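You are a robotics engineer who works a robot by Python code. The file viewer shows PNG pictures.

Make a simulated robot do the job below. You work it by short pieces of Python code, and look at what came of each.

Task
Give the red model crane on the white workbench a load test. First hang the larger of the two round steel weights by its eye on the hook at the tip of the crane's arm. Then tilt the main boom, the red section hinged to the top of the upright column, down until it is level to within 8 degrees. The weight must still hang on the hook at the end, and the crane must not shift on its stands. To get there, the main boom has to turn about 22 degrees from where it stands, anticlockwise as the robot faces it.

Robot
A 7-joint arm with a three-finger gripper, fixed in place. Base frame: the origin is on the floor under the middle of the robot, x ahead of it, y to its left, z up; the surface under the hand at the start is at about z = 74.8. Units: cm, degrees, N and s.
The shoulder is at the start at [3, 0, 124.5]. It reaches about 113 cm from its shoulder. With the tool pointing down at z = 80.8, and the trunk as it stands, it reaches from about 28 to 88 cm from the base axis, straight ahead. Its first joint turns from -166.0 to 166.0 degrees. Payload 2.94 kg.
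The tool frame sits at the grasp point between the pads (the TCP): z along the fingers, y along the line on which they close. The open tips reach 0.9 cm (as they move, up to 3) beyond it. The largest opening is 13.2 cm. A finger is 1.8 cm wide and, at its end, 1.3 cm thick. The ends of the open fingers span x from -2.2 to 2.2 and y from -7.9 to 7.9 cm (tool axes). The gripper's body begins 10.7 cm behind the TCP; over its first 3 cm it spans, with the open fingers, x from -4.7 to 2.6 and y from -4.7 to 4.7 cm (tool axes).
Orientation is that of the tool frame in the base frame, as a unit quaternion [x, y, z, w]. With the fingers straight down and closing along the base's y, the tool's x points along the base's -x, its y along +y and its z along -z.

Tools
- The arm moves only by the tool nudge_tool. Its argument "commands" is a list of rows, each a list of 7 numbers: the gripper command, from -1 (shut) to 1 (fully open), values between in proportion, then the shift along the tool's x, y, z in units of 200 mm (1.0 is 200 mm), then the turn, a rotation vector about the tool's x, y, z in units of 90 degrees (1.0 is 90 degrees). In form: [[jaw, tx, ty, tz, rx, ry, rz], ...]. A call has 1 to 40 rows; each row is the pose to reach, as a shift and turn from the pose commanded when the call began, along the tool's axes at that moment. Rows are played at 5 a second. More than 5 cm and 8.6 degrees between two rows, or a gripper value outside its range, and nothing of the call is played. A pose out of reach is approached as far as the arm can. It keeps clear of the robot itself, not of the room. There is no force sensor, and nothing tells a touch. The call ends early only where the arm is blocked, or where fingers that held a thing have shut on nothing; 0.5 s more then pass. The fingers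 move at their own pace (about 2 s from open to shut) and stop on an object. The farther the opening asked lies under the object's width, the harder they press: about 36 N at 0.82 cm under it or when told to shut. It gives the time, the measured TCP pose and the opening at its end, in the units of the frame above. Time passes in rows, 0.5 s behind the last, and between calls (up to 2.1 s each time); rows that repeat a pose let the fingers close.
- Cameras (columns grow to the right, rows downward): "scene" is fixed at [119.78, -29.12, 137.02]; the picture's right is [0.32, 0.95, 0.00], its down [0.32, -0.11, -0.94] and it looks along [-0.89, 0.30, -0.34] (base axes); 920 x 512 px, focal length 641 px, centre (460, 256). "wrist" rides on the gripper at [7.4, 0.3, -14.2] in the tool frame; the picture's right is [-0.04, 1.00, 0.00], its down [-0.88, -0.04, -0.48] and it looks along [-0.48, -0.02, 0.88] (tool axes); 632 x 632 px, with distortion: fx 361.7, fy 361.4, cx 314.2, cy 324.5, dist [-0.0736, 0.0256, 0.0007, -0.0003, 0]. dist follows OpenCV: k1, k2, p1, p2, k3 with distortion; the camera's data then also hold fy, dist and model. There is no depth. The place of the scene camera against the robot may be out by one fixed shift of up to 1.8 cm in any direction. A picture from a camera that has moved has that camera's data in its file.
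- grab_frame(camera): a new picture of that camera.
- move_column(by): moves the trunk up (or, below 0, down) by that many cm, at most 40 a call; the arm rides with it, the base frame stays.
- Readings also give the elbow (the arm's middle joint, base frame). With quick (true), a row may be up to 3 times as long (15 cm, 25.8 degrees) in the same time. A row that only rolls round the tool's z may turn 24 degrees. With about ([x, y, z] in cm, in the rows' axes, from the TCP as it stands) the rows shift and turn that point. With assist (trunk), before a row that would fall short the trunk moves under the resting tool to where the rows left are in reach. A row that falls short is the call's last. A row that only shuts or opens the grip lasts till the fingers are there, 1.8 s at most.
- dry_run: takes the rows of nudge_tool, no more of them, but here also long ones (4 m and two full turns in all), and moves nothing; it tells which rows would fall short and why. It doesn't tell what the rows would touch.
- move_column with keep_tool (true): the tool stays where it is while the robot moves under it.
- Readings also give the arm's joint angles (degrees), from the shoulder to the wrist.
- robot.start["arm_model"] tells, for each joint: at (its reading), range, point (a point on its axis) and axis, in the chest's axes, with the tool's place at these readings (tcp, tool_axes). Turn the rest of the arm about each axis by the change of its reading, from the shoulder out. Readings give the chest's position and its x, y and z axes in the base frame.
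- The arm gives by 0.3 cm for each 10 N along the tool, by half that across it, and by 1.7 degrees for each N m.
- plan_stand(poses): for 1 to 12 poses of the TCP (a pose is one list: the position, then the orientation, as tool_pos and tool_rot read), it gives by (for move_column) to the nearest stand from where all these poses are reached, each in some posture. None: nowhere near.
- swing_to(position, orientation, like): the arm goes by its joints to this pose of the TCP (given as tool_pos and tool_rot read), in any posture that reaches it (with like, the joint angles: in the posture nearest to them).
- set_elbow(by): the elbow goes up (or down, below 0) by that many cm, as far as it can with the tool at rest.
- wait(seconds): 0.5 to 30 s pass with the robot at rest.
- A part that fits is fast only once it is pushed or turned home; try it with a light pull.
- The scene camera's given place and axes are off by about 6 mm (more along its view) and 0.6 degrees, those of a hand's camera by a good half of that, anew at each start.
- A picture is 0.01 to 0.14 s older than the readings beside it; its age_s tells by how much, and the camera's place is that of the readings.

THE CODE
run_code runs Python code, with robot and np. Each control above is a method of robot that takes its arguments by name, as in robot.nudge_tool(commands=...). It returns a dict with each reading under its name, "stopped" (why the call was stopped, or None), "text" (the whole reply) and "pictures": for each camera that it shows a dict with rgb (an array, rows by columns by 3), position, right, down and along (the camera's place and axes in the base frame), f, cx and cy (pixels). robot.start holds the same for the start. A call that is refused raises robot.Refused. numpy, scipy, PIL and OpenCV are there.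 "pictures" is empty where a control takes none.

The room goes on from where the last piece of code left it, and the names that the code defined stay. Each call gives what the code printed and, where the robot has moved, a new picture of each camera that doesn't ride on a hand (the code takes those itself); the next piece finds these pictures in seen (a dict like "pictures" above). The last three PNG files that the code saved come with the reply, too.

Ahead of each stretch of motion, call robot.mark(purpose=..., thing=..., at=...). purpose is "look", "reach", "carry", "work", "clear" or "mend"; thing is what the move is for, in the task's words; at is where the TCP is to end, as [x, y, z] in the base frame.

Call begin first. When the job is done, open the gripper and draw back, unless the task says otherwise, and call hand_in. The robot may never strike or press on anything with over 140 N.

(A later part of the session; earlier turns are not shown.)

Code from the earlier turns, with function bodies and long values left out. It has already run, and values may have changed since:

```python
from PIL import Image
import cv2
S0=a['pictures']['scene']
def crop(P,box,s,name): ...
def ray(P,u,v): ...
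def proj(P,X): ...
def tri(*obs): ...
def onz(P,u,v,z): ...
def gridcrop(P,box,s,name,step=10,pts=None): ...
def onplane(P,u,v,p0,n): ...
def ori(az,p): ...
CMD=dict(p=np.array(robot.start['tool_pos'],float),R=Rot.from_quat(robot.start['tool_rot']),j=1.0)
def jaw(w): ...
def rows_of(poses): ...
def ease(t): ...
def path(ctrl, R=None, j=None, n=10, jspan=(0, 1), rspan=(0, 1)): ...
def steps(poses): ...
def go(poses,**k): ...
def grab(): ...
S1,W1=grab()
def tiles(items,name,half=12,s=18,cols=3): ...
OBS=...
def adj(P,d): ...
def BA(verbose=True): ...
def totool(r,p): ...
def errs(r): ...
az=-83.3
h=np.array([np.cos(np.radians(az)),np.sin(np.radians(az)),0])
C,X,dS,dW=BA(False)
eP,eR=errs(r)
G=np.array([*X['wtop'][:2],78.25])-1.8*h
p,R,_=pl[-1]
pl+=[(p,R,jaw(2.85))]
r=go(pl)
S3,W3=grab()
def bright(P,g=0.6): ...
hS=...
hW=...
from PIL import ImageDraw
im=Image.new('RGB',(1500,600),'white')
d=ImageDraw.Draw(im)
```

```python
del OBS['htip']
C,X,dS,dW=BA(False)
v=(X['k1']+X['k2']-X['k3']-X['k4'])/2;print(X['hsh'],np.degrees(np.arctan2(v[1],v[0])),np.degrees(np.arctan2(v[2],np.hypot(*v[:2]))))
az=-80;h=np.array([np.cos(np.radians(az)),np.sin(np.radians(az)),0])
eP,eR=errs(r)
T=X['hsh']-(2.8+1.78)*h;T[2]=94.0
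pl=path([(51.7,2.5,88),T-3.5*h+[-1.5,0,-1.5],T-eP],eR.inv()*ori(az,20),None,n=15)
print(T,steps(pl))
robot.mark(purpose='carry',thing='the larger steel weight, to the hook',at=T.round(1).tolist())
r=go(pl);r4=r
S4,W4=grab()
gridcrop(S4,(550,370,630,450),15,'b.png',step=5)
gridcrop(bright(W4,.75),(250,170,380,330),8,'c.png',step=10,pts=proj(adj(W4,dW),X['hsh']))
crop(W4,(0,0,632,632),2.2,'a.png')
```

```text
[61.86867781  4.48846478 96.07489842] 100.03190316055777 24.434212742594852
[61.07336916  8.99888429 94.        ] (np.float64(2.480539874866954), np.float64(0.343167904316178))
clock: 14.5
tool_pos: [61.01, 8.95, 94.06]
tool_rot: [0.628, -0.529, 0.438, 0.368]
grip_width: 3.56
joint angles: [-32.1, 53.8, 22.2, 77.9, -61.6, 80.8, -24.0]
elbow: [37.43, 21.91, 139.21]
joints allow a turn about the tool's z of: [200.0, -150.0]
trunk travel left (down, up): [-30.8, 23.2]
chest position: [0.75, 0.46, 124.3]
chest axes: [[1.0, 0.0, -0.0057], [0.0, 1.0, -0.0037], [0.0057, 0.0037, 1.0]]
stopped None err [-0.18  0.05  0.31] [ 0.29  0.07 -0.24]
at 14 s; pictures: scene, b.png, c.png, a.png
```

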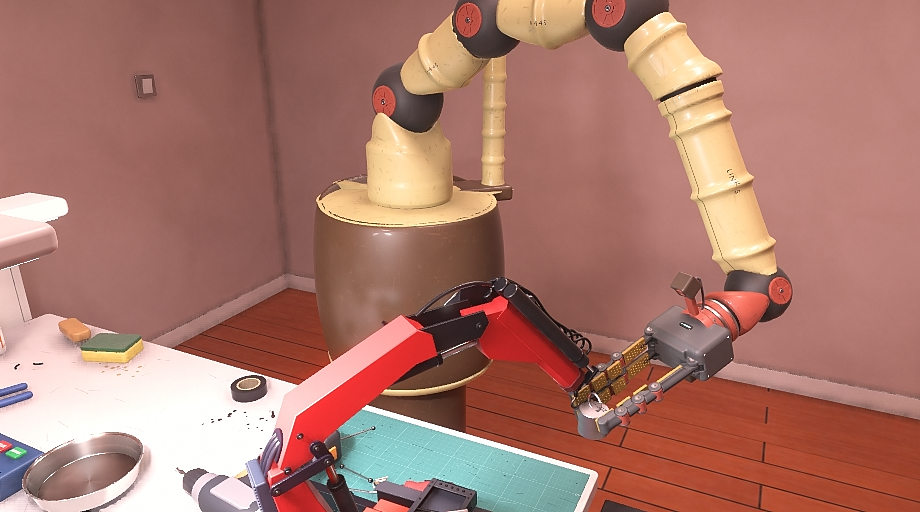

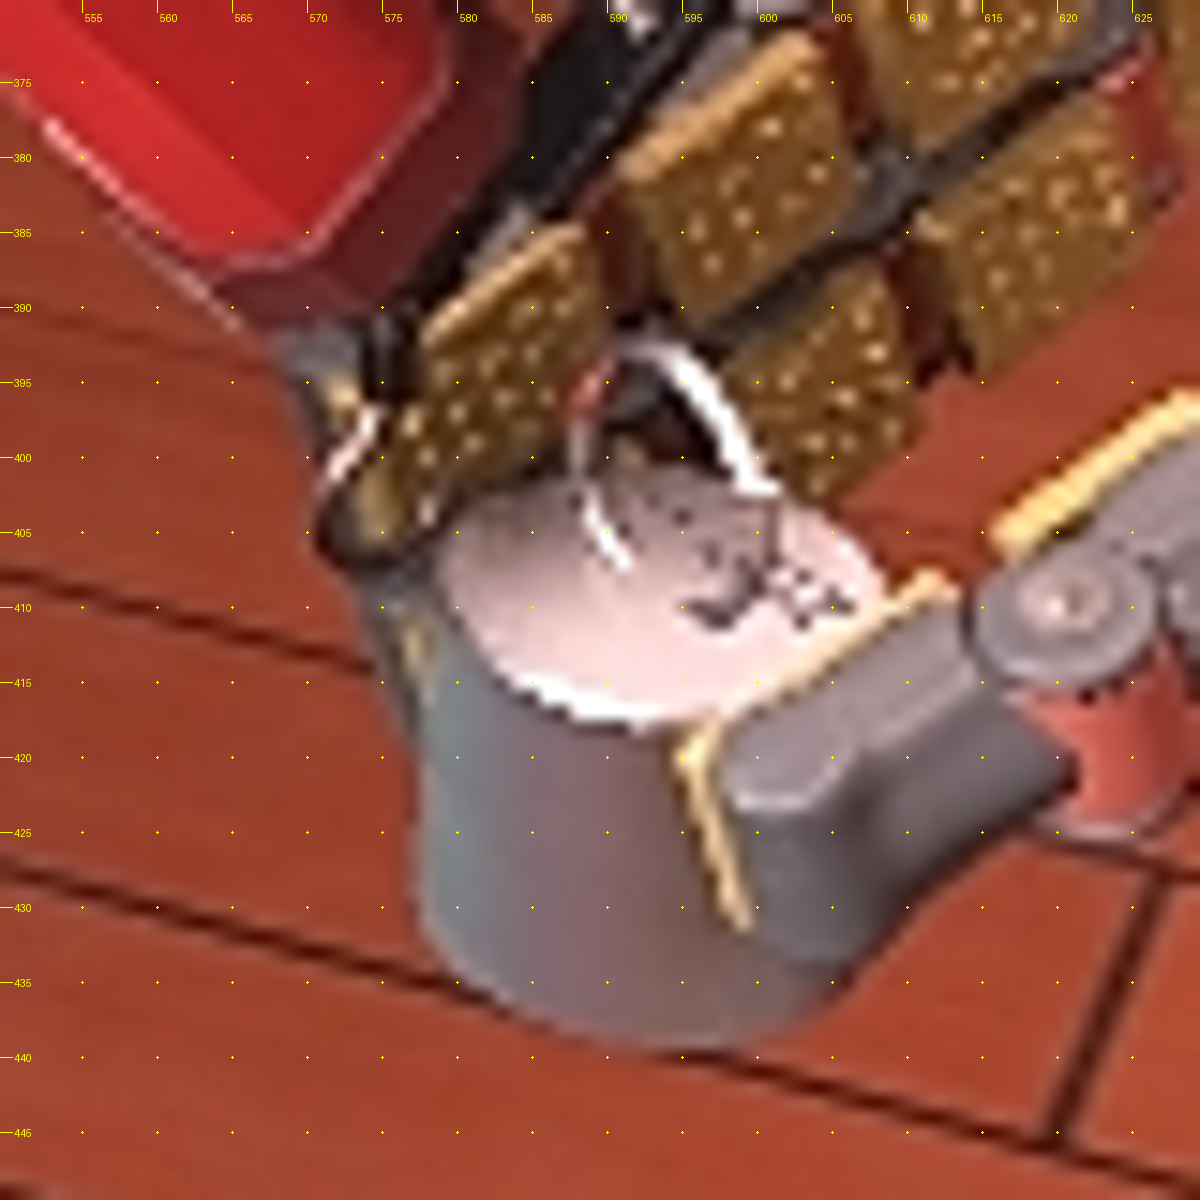

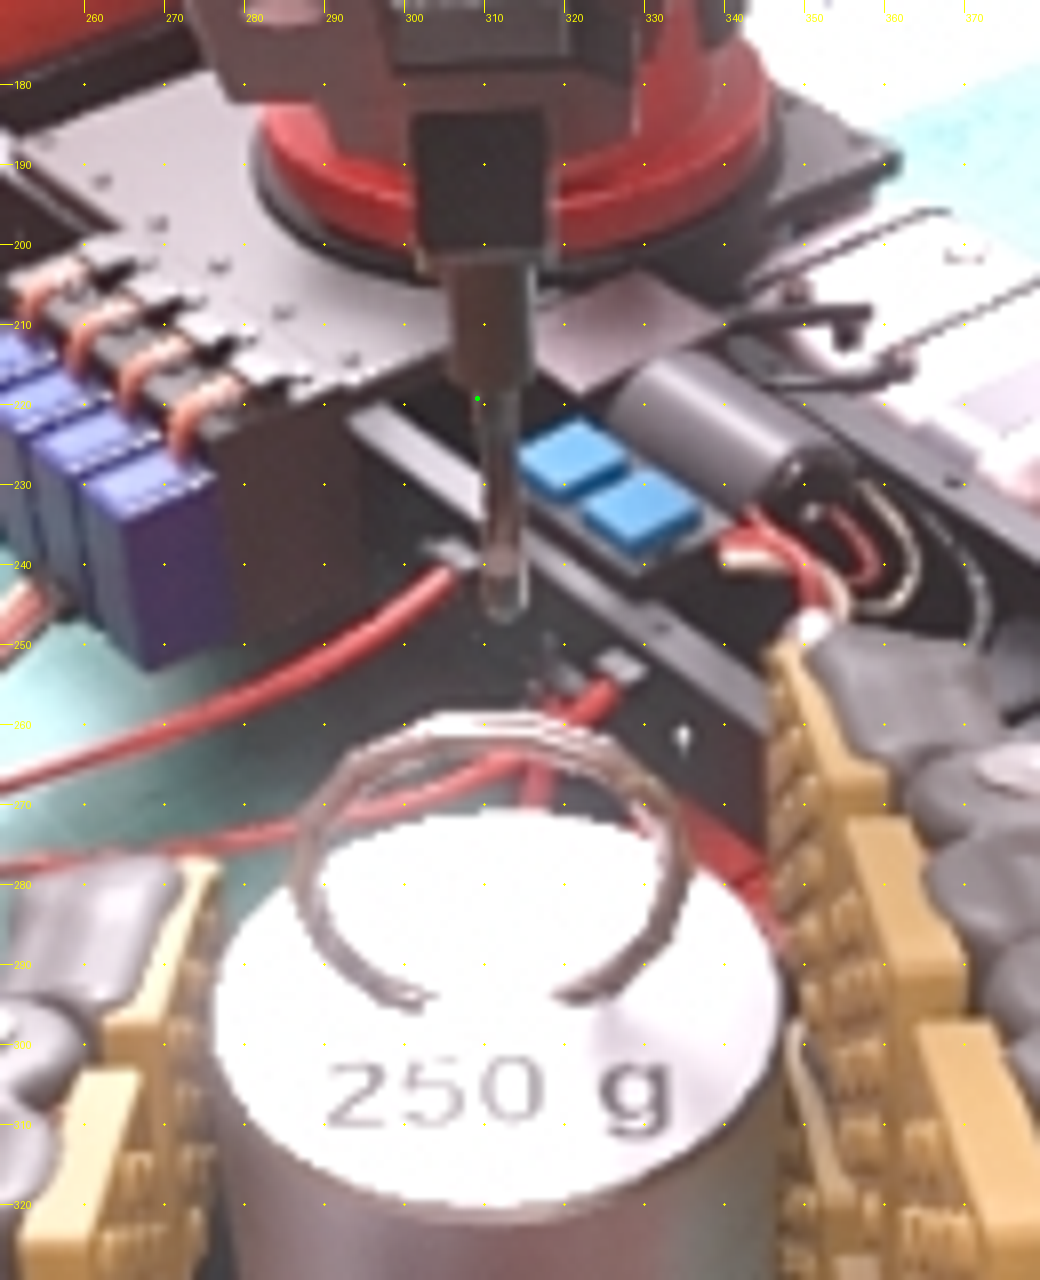

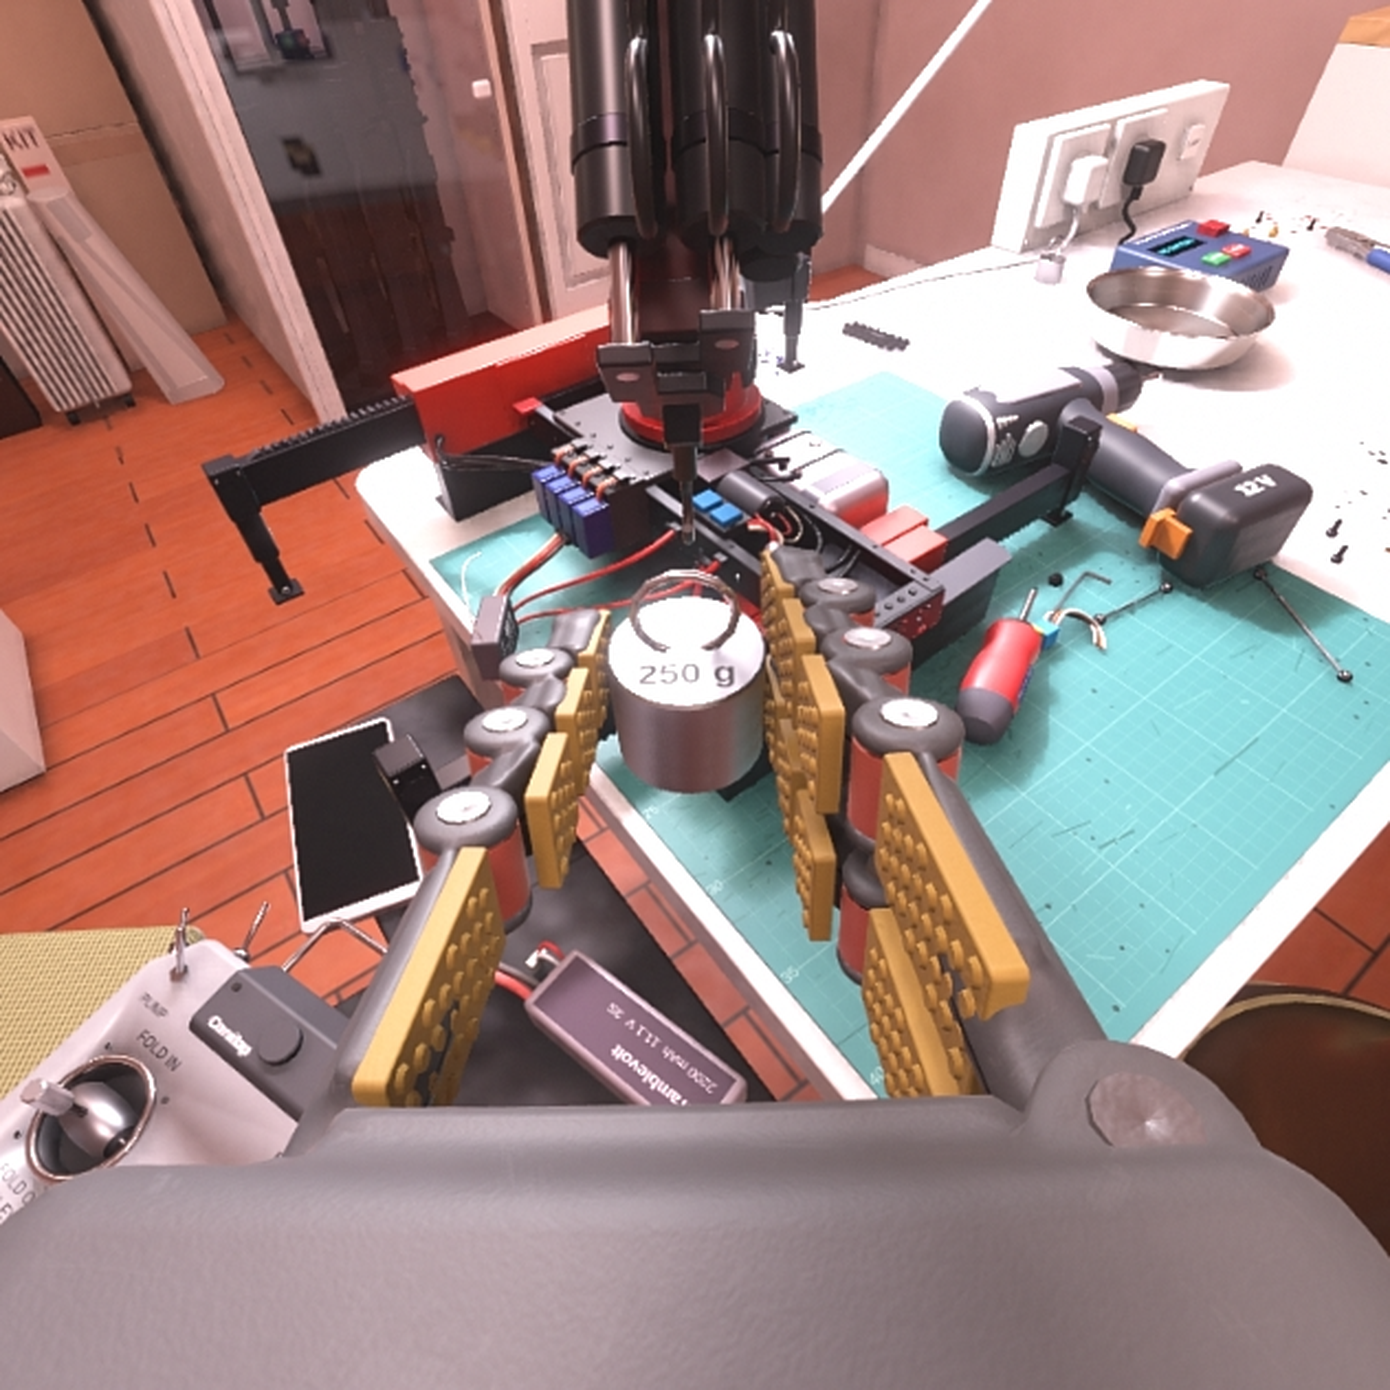

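```python
Sc=C['S'];W4c=adj(W4,dW)
sh,e=tri((Sc,575.4,395.8),(W4c,311,216.3));print('shank',sh,e)
wt,e=tri((Sc,593.6,409.2),(W4c,311.7,294.8));print('wtop',wt,e,totool(r4,wt))
ec,e=tri((Sc,594.5,401.9),(W4c,311,278.3));print('eye c',ec,e,totool(r4,ec))
U=-h;N=np.cross(U,[0,0,1])
ring=np.array([ec+1.09*(np.cos(t)*N+np.sin(t)*np.array([0,0,1])) for t in np.linspace(0,2*np.pi,17)])
hk=np.array([onplane(Sc,*uv,sh,N) for uv in hS])
print(np.c_[(hk-sh)@U,hk[:,2]].round(2))
print('eye rel',(ec-sh)@U,(ec-sh)@N,ec[2]+1.09)
gridcrop(S4,(560,380,615,425),20,'b.png',step=5,pts=proj(Sc,ring))
gridcrop(bright(W4,.75),(270,190,350,310),10,'c.png',step=10,pts=proj(W4c,np.r_[ring,hk]))
```

```text
shank [61.85  4.43 96.14] [0.08, 0.08]
wtop [61.47  7.22 93.5 ] [0.09, 0.09] [ 0.09 -0.16  1.87]
eye c [61.49  7.22 94.55] [0.12, 0.12] [ 1.08 -0.18  1.51]
[[ 5.000e-02  9.607e+01]
 [-4.000e-02  9.579e+01]
 [-2.300e-01  9.558e+01]
 [-4.100e-01  9.537e+01]
 [-4.600e-01  9.505e+01]
 [-3.200e-01  9.473e+01]
 [-1.000e-02  9.456e+01]
 [ 2.800e-01  9.454e+01]
 [ 5.200e-01  9.468e+01]
 [ 6.700e-01  9.490e+01]
 [ 7.000e-01  9.505e+01]]
eye rel 2.810126974864155 0.12994762460634152 95.64
at 14 s; pictures: b.png, c.png
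```

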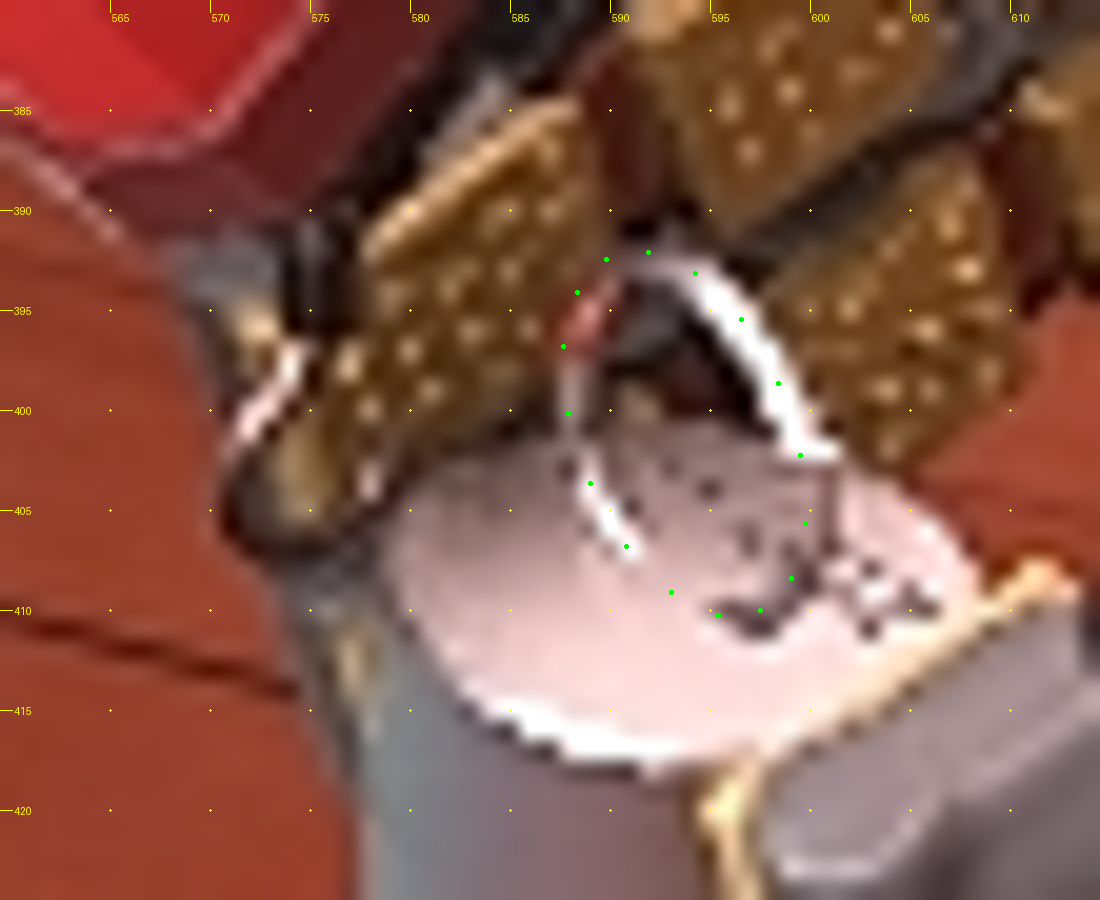

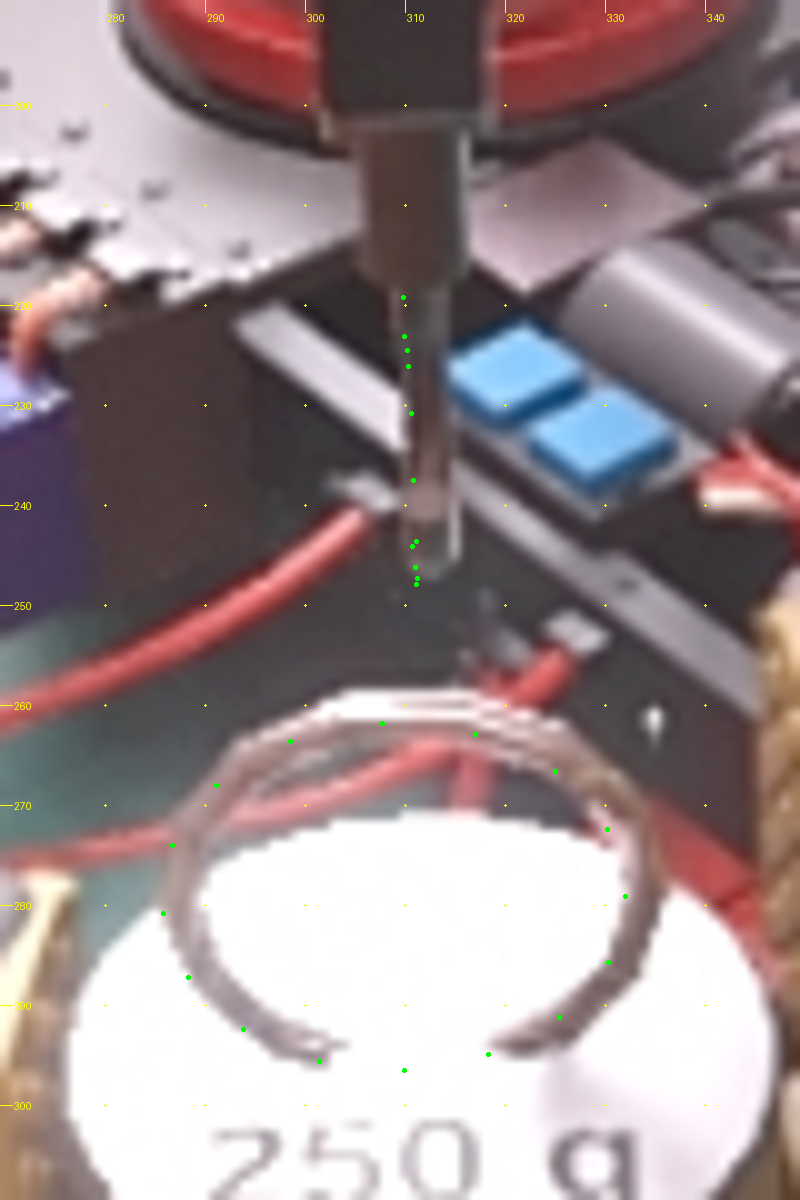

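```python
p0=CMD['p'].copy();Z=np.array([0,0,1.])
way=[(-.3,-.03,0),(-.9,-.08,-.02),(-1.5,-.12,-.04),(-2.0,-.13,-.05),(-2.35,-.13,-.08),(-2.55,-.13,-.2),(-2.64,-.13,-.4),(-2.67,-.13,-.6),(-2.67,-.13,-.72)]
pl=[(p0+a*U+b*N+c*Z,CMD['R'],CMD['j']) for a,b,c in way]
robot.mark(purpose='carry',thing='the larger steel weight, its eye onto the hook',at=(pl[-1][0]+errs(r)[0]).round(1).tolist())
r=go(pl);r5=r
S5,W5=grab()
gridcrop(bright(S5,.8),(550,380,605,435),20,'b.png',step=5)
gridcrop(bright(W5,.75),(260,210,360,330),10,'c.png',step=10)
print(np.array(r5['tool_pos'])-r4['tool_pos'])
```

```text
clock: 16.7
tool_pos: [61.35, 6.36, 93.2]
tool_rot: [0.628, -0.528, 0.438, 0.367]
grip_width: 3.56
joint angles: [-29.9, 53.5, 23.1, 78.7, -63.7, 79.3, -23.1]
elbow: [38.42, 20.51, 139.21]
joints allow a turn about the tool's z of: [200.0, -150.0]
trunk travel left (down, up): [-30.8, 23.2]
chest position: [0.76, 0.41, 124.3]
chest axes: [[1.0, 0.0, -0.0058], [0.0, 1.0, -0.0034], [0.0058, 0.0034, 1.0]]
stopped None err [-0.17  0.11  0.17] [ 0.32  0.05 -0.12]
[ 0.34 -2.59 -0.86]
at 17 s; pictures: scene, b.png, c.png
```

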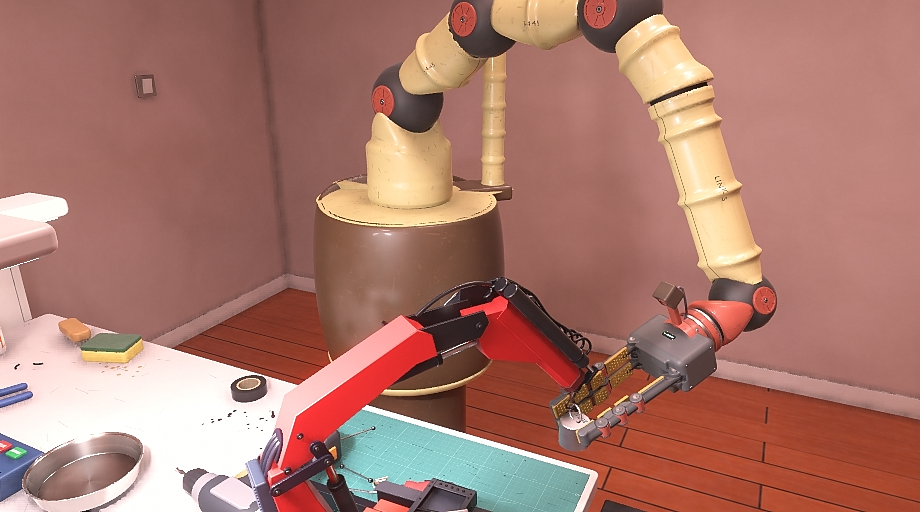

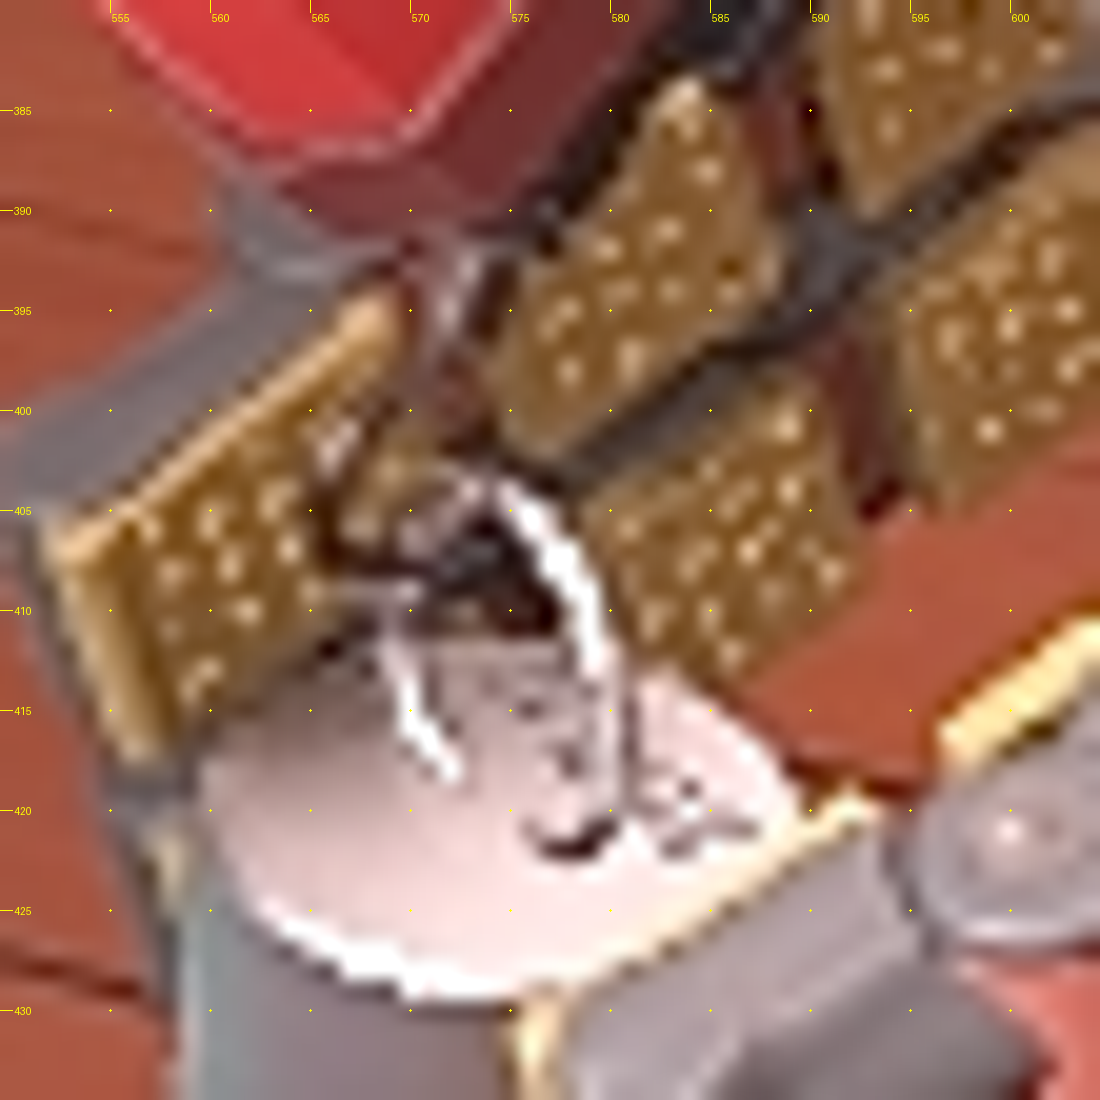

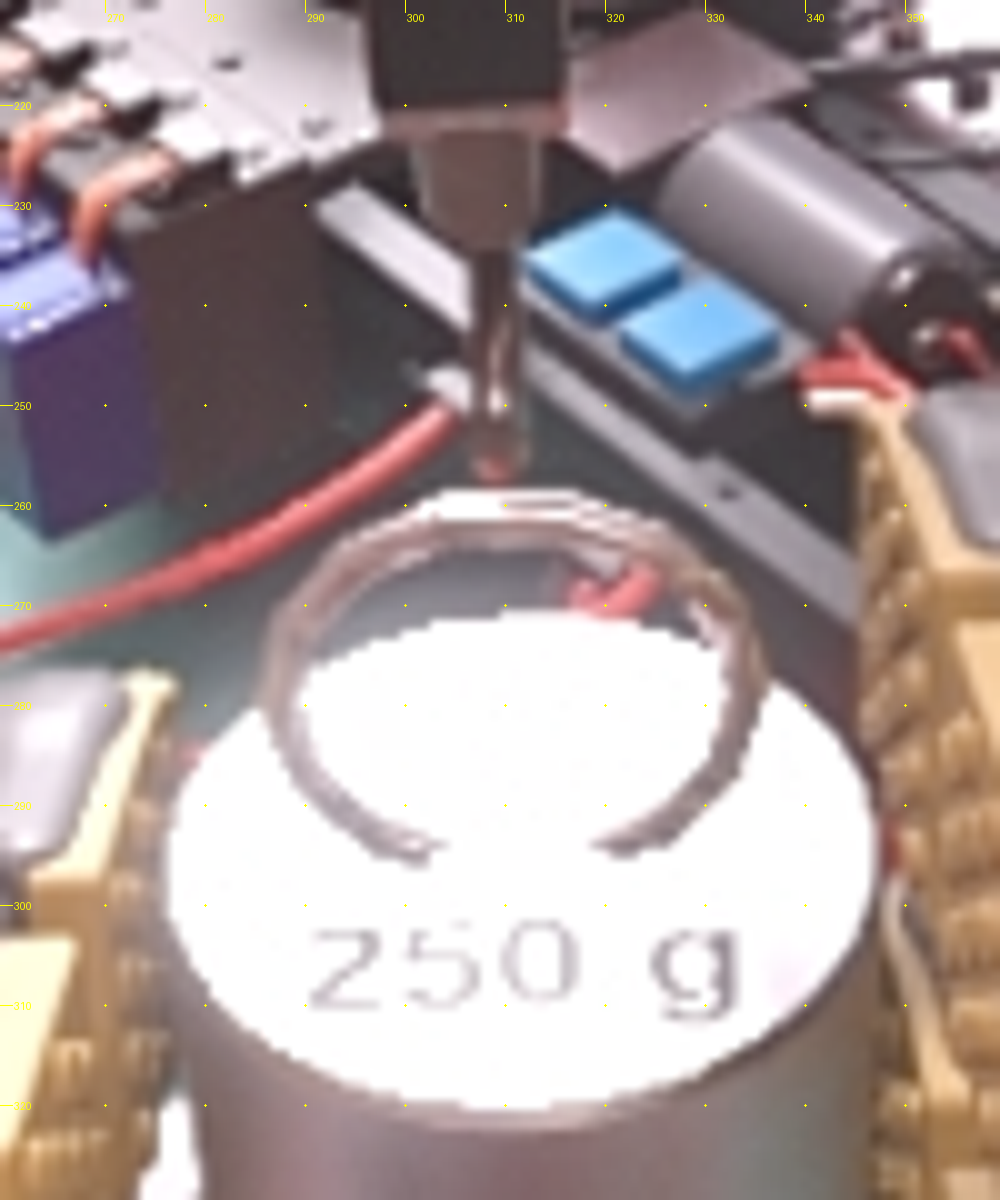

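```python
box=(400,265,620,445)
a=S4['rgb'].astype(int);b=S5['rgb'].astype(int)
D=dict(rgb=np.clip(128+(b-a)*2,0,255).astype(np.uint8));crop(D,box,6,'a.png')
def shift(A,B,box):
    x0,y0,x1,y1=box
    a=cv2.cvtColor(A['rgb'][y0:y1,x0:x1],cv2.COLOR_RGB2GRAY).astype(np.float32);b=cv2.cvtColor(B['rgb'][y0:y1,x0:x1],cv2.COLOR_RGB2GRAY).astype(np.float32)
    M=np.eye(2,3,dtype=np.float32);cc,M=cv2.findTransformECC(a,b,M,cv2.MOTION_TRANSLATION,(3,100,1e-6),None,3);return M[:,2].round(2),round(cc,3)
for bx in [(545,350,578,385),(470,285,530,335),(270,425,335,500),(410,478,478,510)]: print(bx,shift(S0,S4,bx),shift(S0,S5,bx))
W5c=adj(W5,dW)
print('shank now',tri((Sc,571.5,397),(W5c,307.5,232.5)),'eye',tri((Sc,575,412.6),(W5c,311,278.3)))
print('plate',onplane(W4c,310,201,sh+.25*U,U),onplane(W5c,307,221,sh+.25*U,U))
gridcrop(bright(W4,.6),(296,195,326,255),20,'b.png',step=5)
gridcrop(bright(W5,.6),(294,212,324,272),20,'c.png',step=5)
```

```text
(545, 350, 578, 385) (array([ 0.  , -0.01], dtype=float32), 1.0) (array([ 0.15, -0.11], dtype=float32), 0.984)
(470, 285, 530, 335) (array([ 0.  , -0.02], dtype=float32), 1.0) (array([0.01, 0.01], dtype=float32), 0.998)
(270, 425, 335, 500) (array([-0.02,  0.01], dtype=float32), 0.999) (array([-0.01,  0.03], dtype=float32), 0.999)
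(410, 478, 478, 510) (array([-0.01, -0.02], dtype=float32), 0.999) (array([-0.01, -0.02], dtype=float32), 0.999)
shank now (array([61.91,  3.96, 96.06]), [0.01, 0.01]) eye (array([61.81,  4.54, 93.83]), [0.08, 0.08])
plate [61.75  4.67 97.18] [61.74  4.66 97.12]
at 17 s; pictures: a.png, b.png, c.png
```

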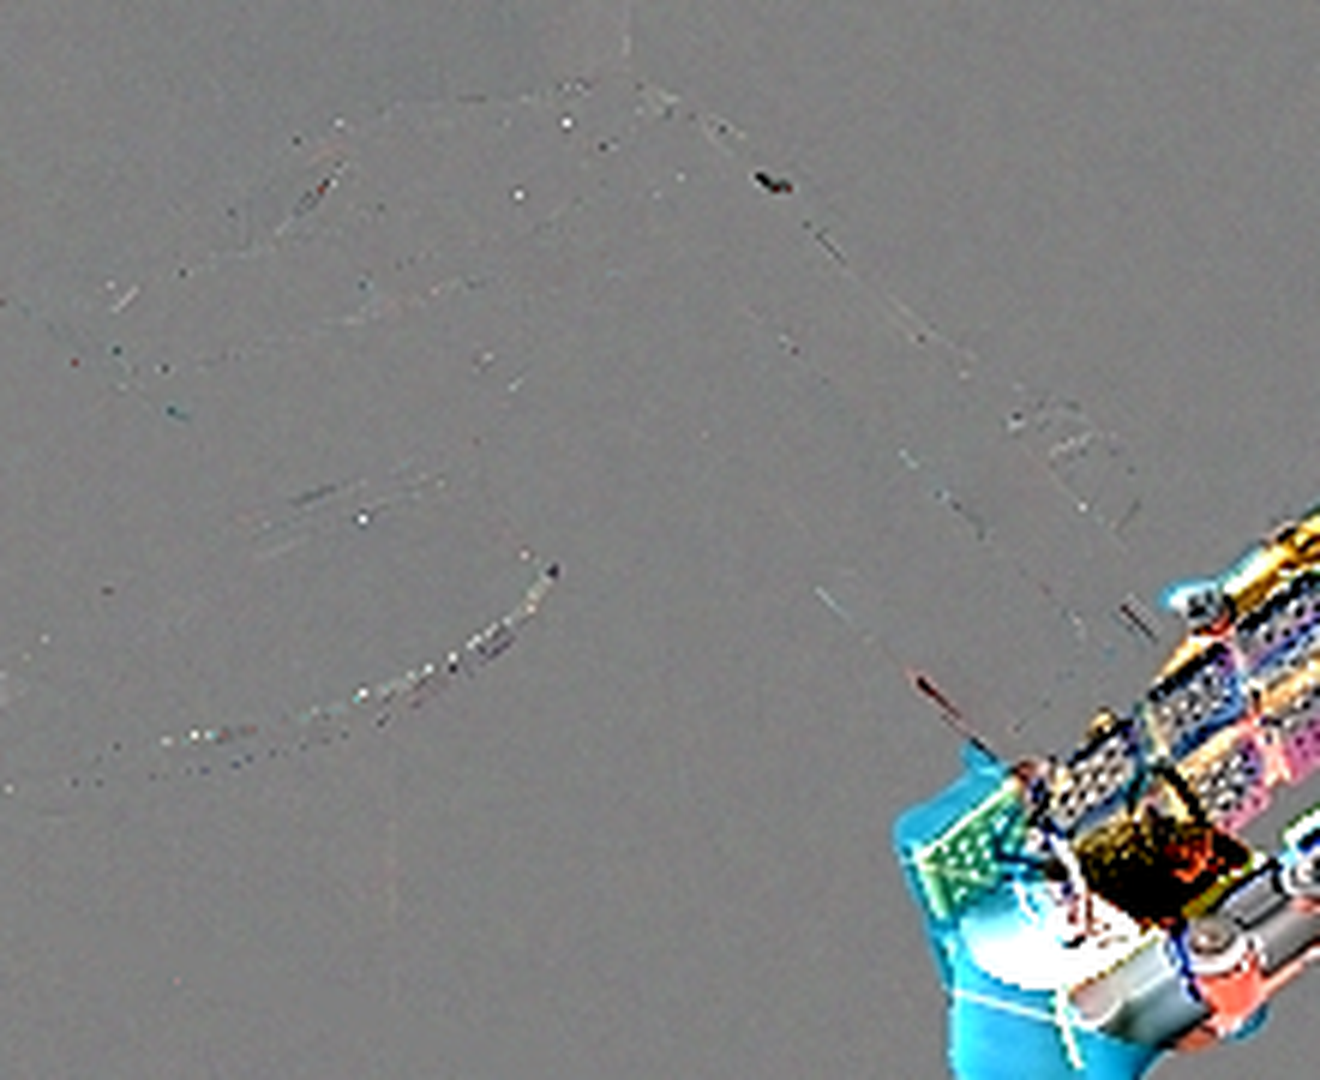

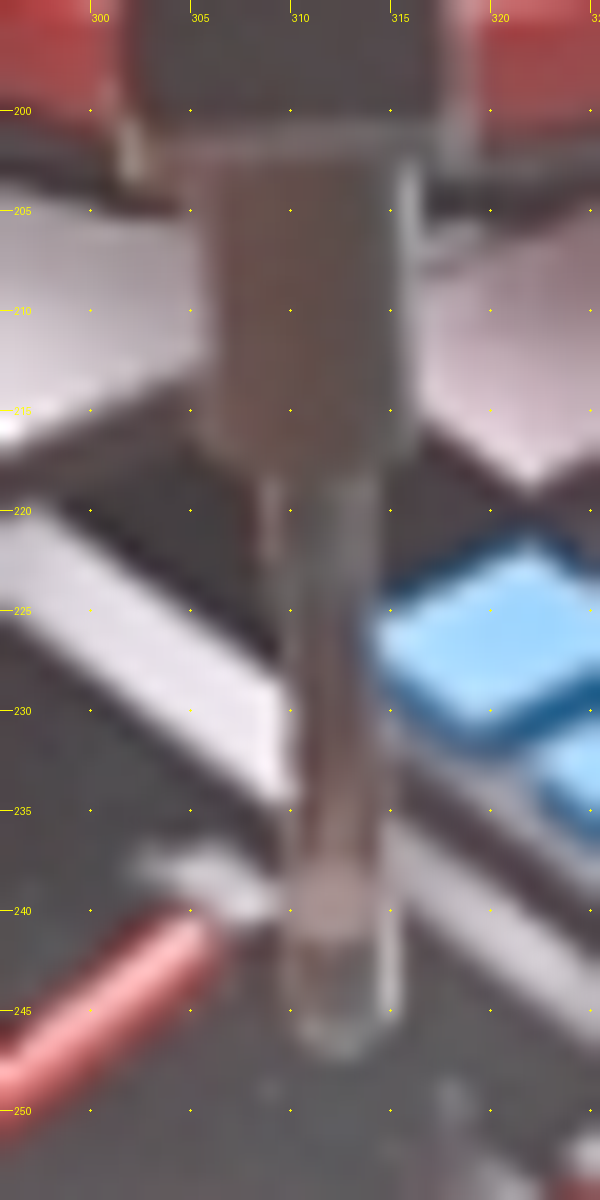

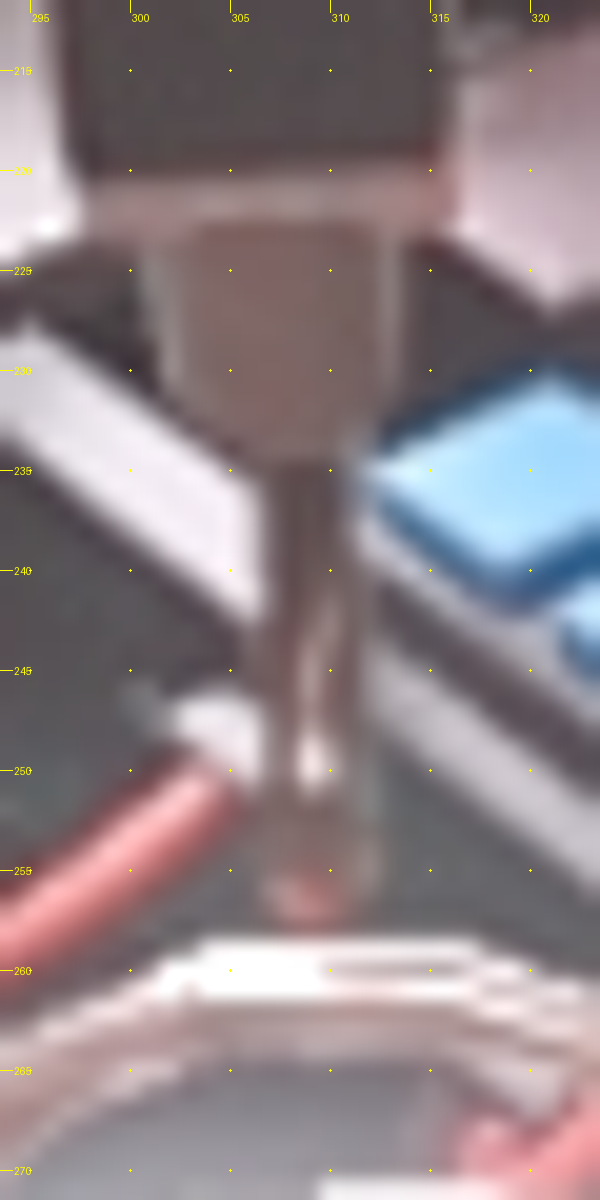

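```python
def rel(way,j=None):
    p0=CMD['p'].copy();return [(p0+a*U+b*N+c*Z,CMD['R'],CMD['j'] if j is None else j) for a,b,c in way]
pl=rel([(.25,0,0),(.6,0,.05),(.9,0,.2),(1.05,0,.5),(1.05,0,.8),(.95,0,1.05),(.8,0,1.15)])
robot.mark(purpose='mend',thing="the weight's eye, back to the hook's mouth",at=(pl[-1][0]+errs(r)[0]).round(1).tolist())
r=go(pl);r6=r
S6,W6=grab()
def show(S,W,r):
    d=np.array(r['tool_pos'])-r4['tool_pos'];e=ec+d
    print('eye u,n,ztop',((e-sh)@U).round(2),((e-sh)@N).round(2),(e[2]+1.09).round(2))
    gridcrop(bright(S,.8),(558,382,598,422),28,'b.png',step=5)
    gridcrop(bright(W,.7),(275,215,345,305),13,'c.png',step=10)
show(S6,W6,r)
```

```text
clock: 18.3
tool_pos: [61.31, 7.16, 94.37]
tool_rot: [0.629, -0.528, 0.437, 0.366]
grip_width: 3.56
joint angles: [-30.7, 52.5, 22.8, 79.2, -62.9, 79.9, -23.7]
elbow: [37.83, 20.56, 139.67]
joints allow a turn about the tool's z of: [200.0, -150.0]
trunk travel left (down, up): [-30.8, 23.2]
chest position: [0.74, 0.41, 124.3]
chest axes: [[1.0, 0.0, -0.0056], [0.0, 1.0, -0.0034], [0.0056, 0.0034, 1.0]]
stopped None err [-0.07  0.12  0.19] [ 0.49  0.11 -0.05]
eye u,n,ztop 1.0 0.11 95.95
at 18 s; pictures: scene, b.png, c.png
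```

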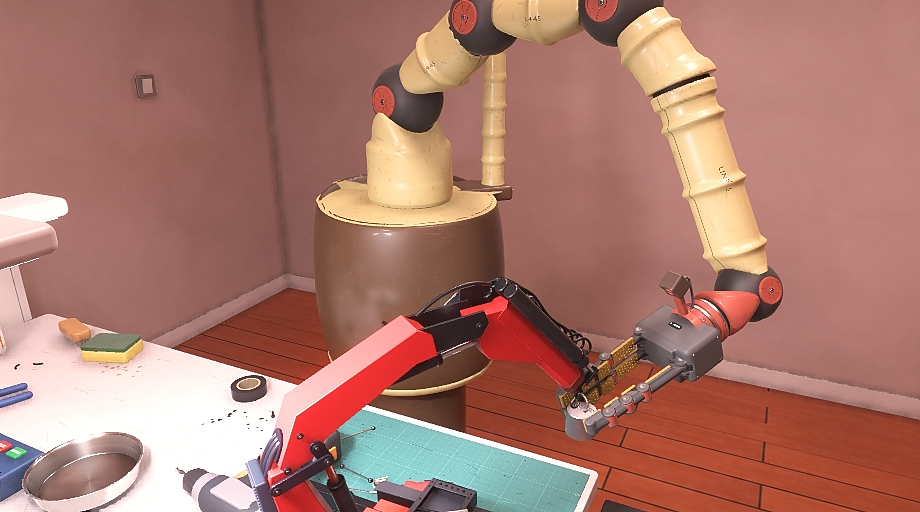

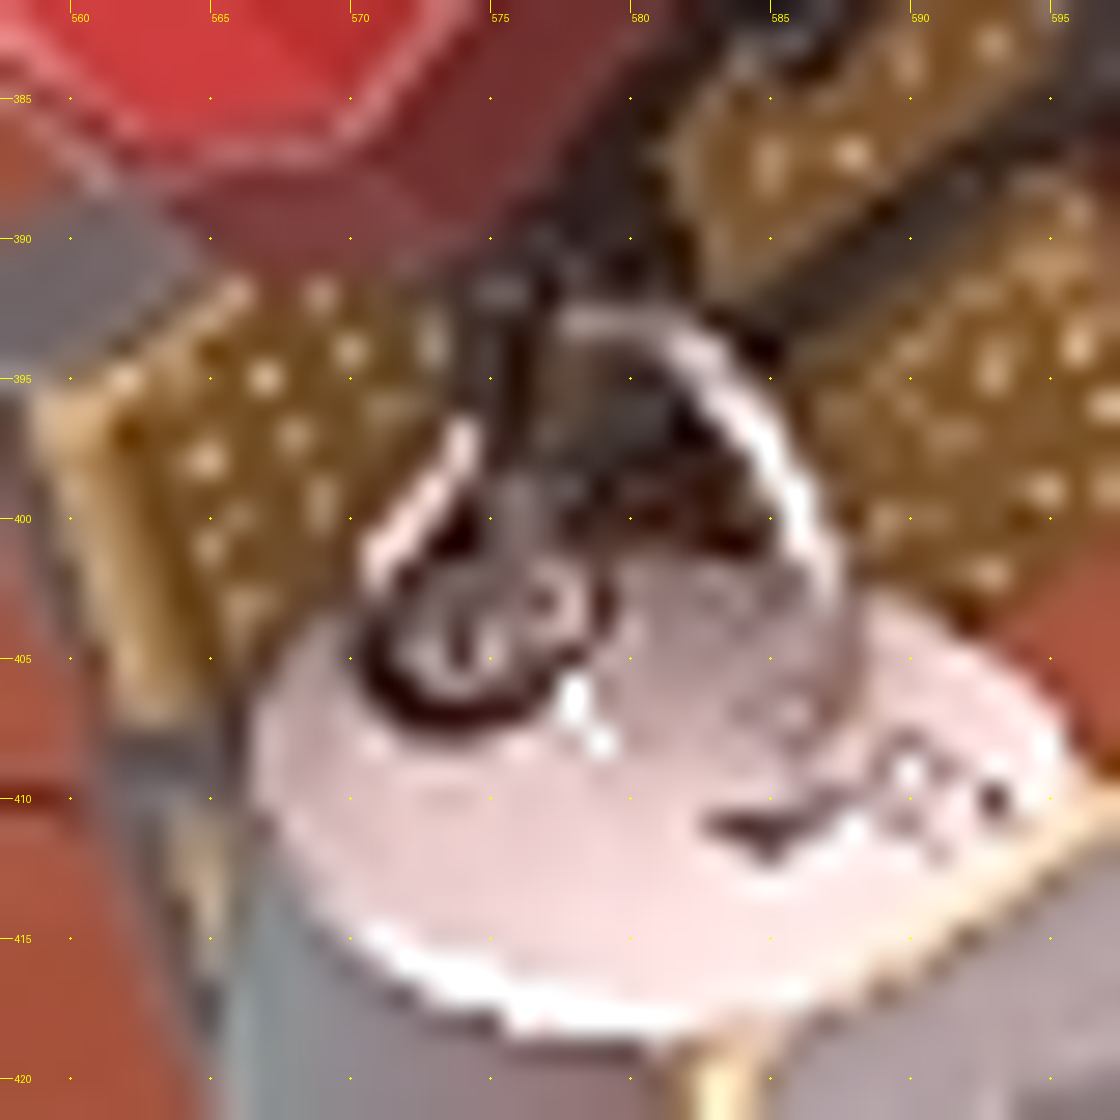

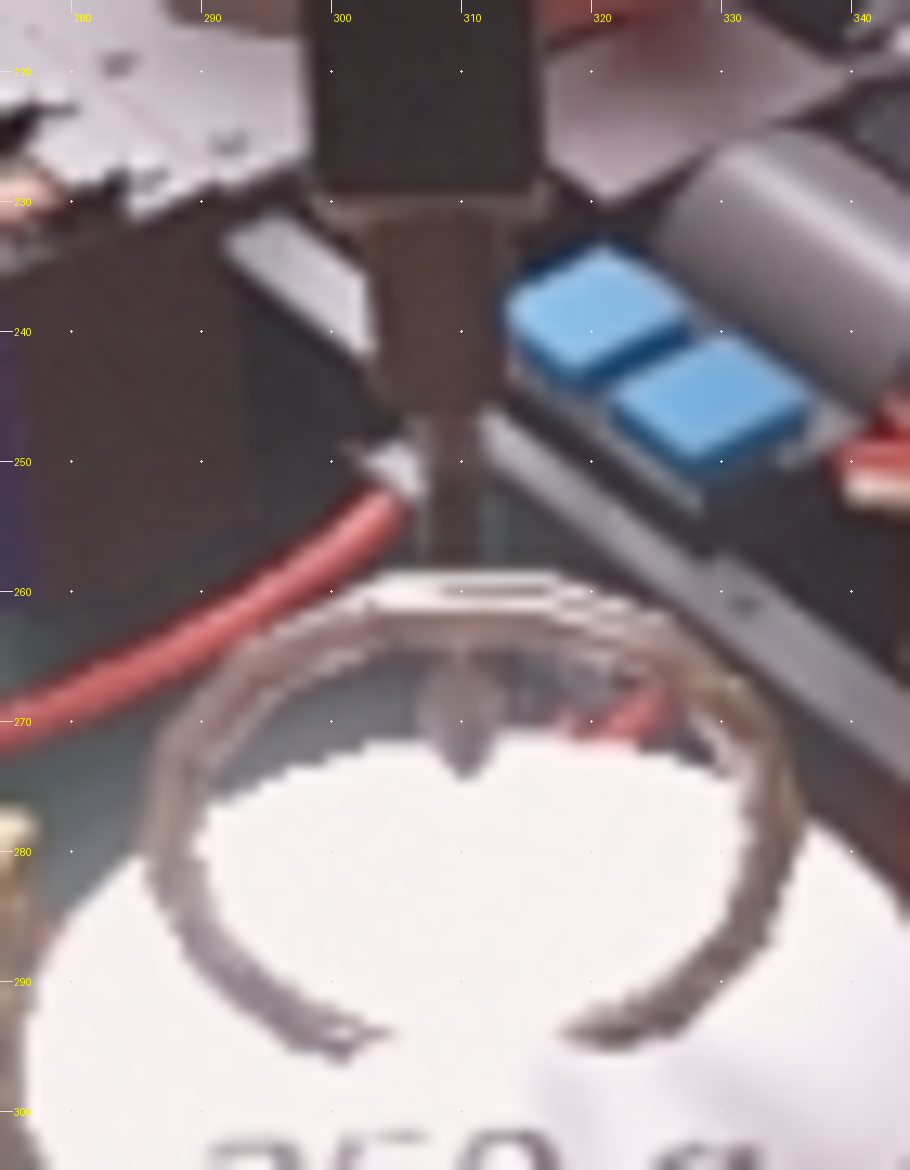

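```python
pl=rel([(-.15,-.02,0),(-.35,-.04,-.02),(-.55,-.05,-.08),(-.73,-.05,-.18),(-.85,-.05,-.32),(-.9,-.05,-.5),(-.92,-.05,-.7),(-.92,-.05,-.88)])
robot.mark(purpose='carry',thing='the larger steel weight, its eye onto the hook',at=(pl[-1][0]+errs(r)[0]).round(1).tolist())
r=go(pl);r7=r
S7,W7=grab();show(S7,W7,r)
```

```text
clock: 20.2
tool_pos: [61.41, 6.24, 93.57]
tool_rot: [0.628, -0.529, 0.438, 0.368]
grip_width: 3.56
joint angles: [-29.8, 53.1, 23.2, 79.0, -63.8, 79.3, -23.2]
elbow: [38.17, 20.22, 139.09]
joints allow a turn about the tool's z of: [200.0, -150.0]
trunk travel left (down, up): [-30.8, 23.2]
chest position: [0.76, 0.41, 124.3]
chest axes: [[1.0, 0.0, -0.0058], [0.0, 1.0, -0.0034], [0.0058, 0.0034, 1.0]]
stopped None err [-0.08  0.11  0.27] [ 0.29  0.07 -0.24]
eye u,n,ztop 0.07 0.05 95.15
at 20 s; pictures: scene, b.png, c.png
```

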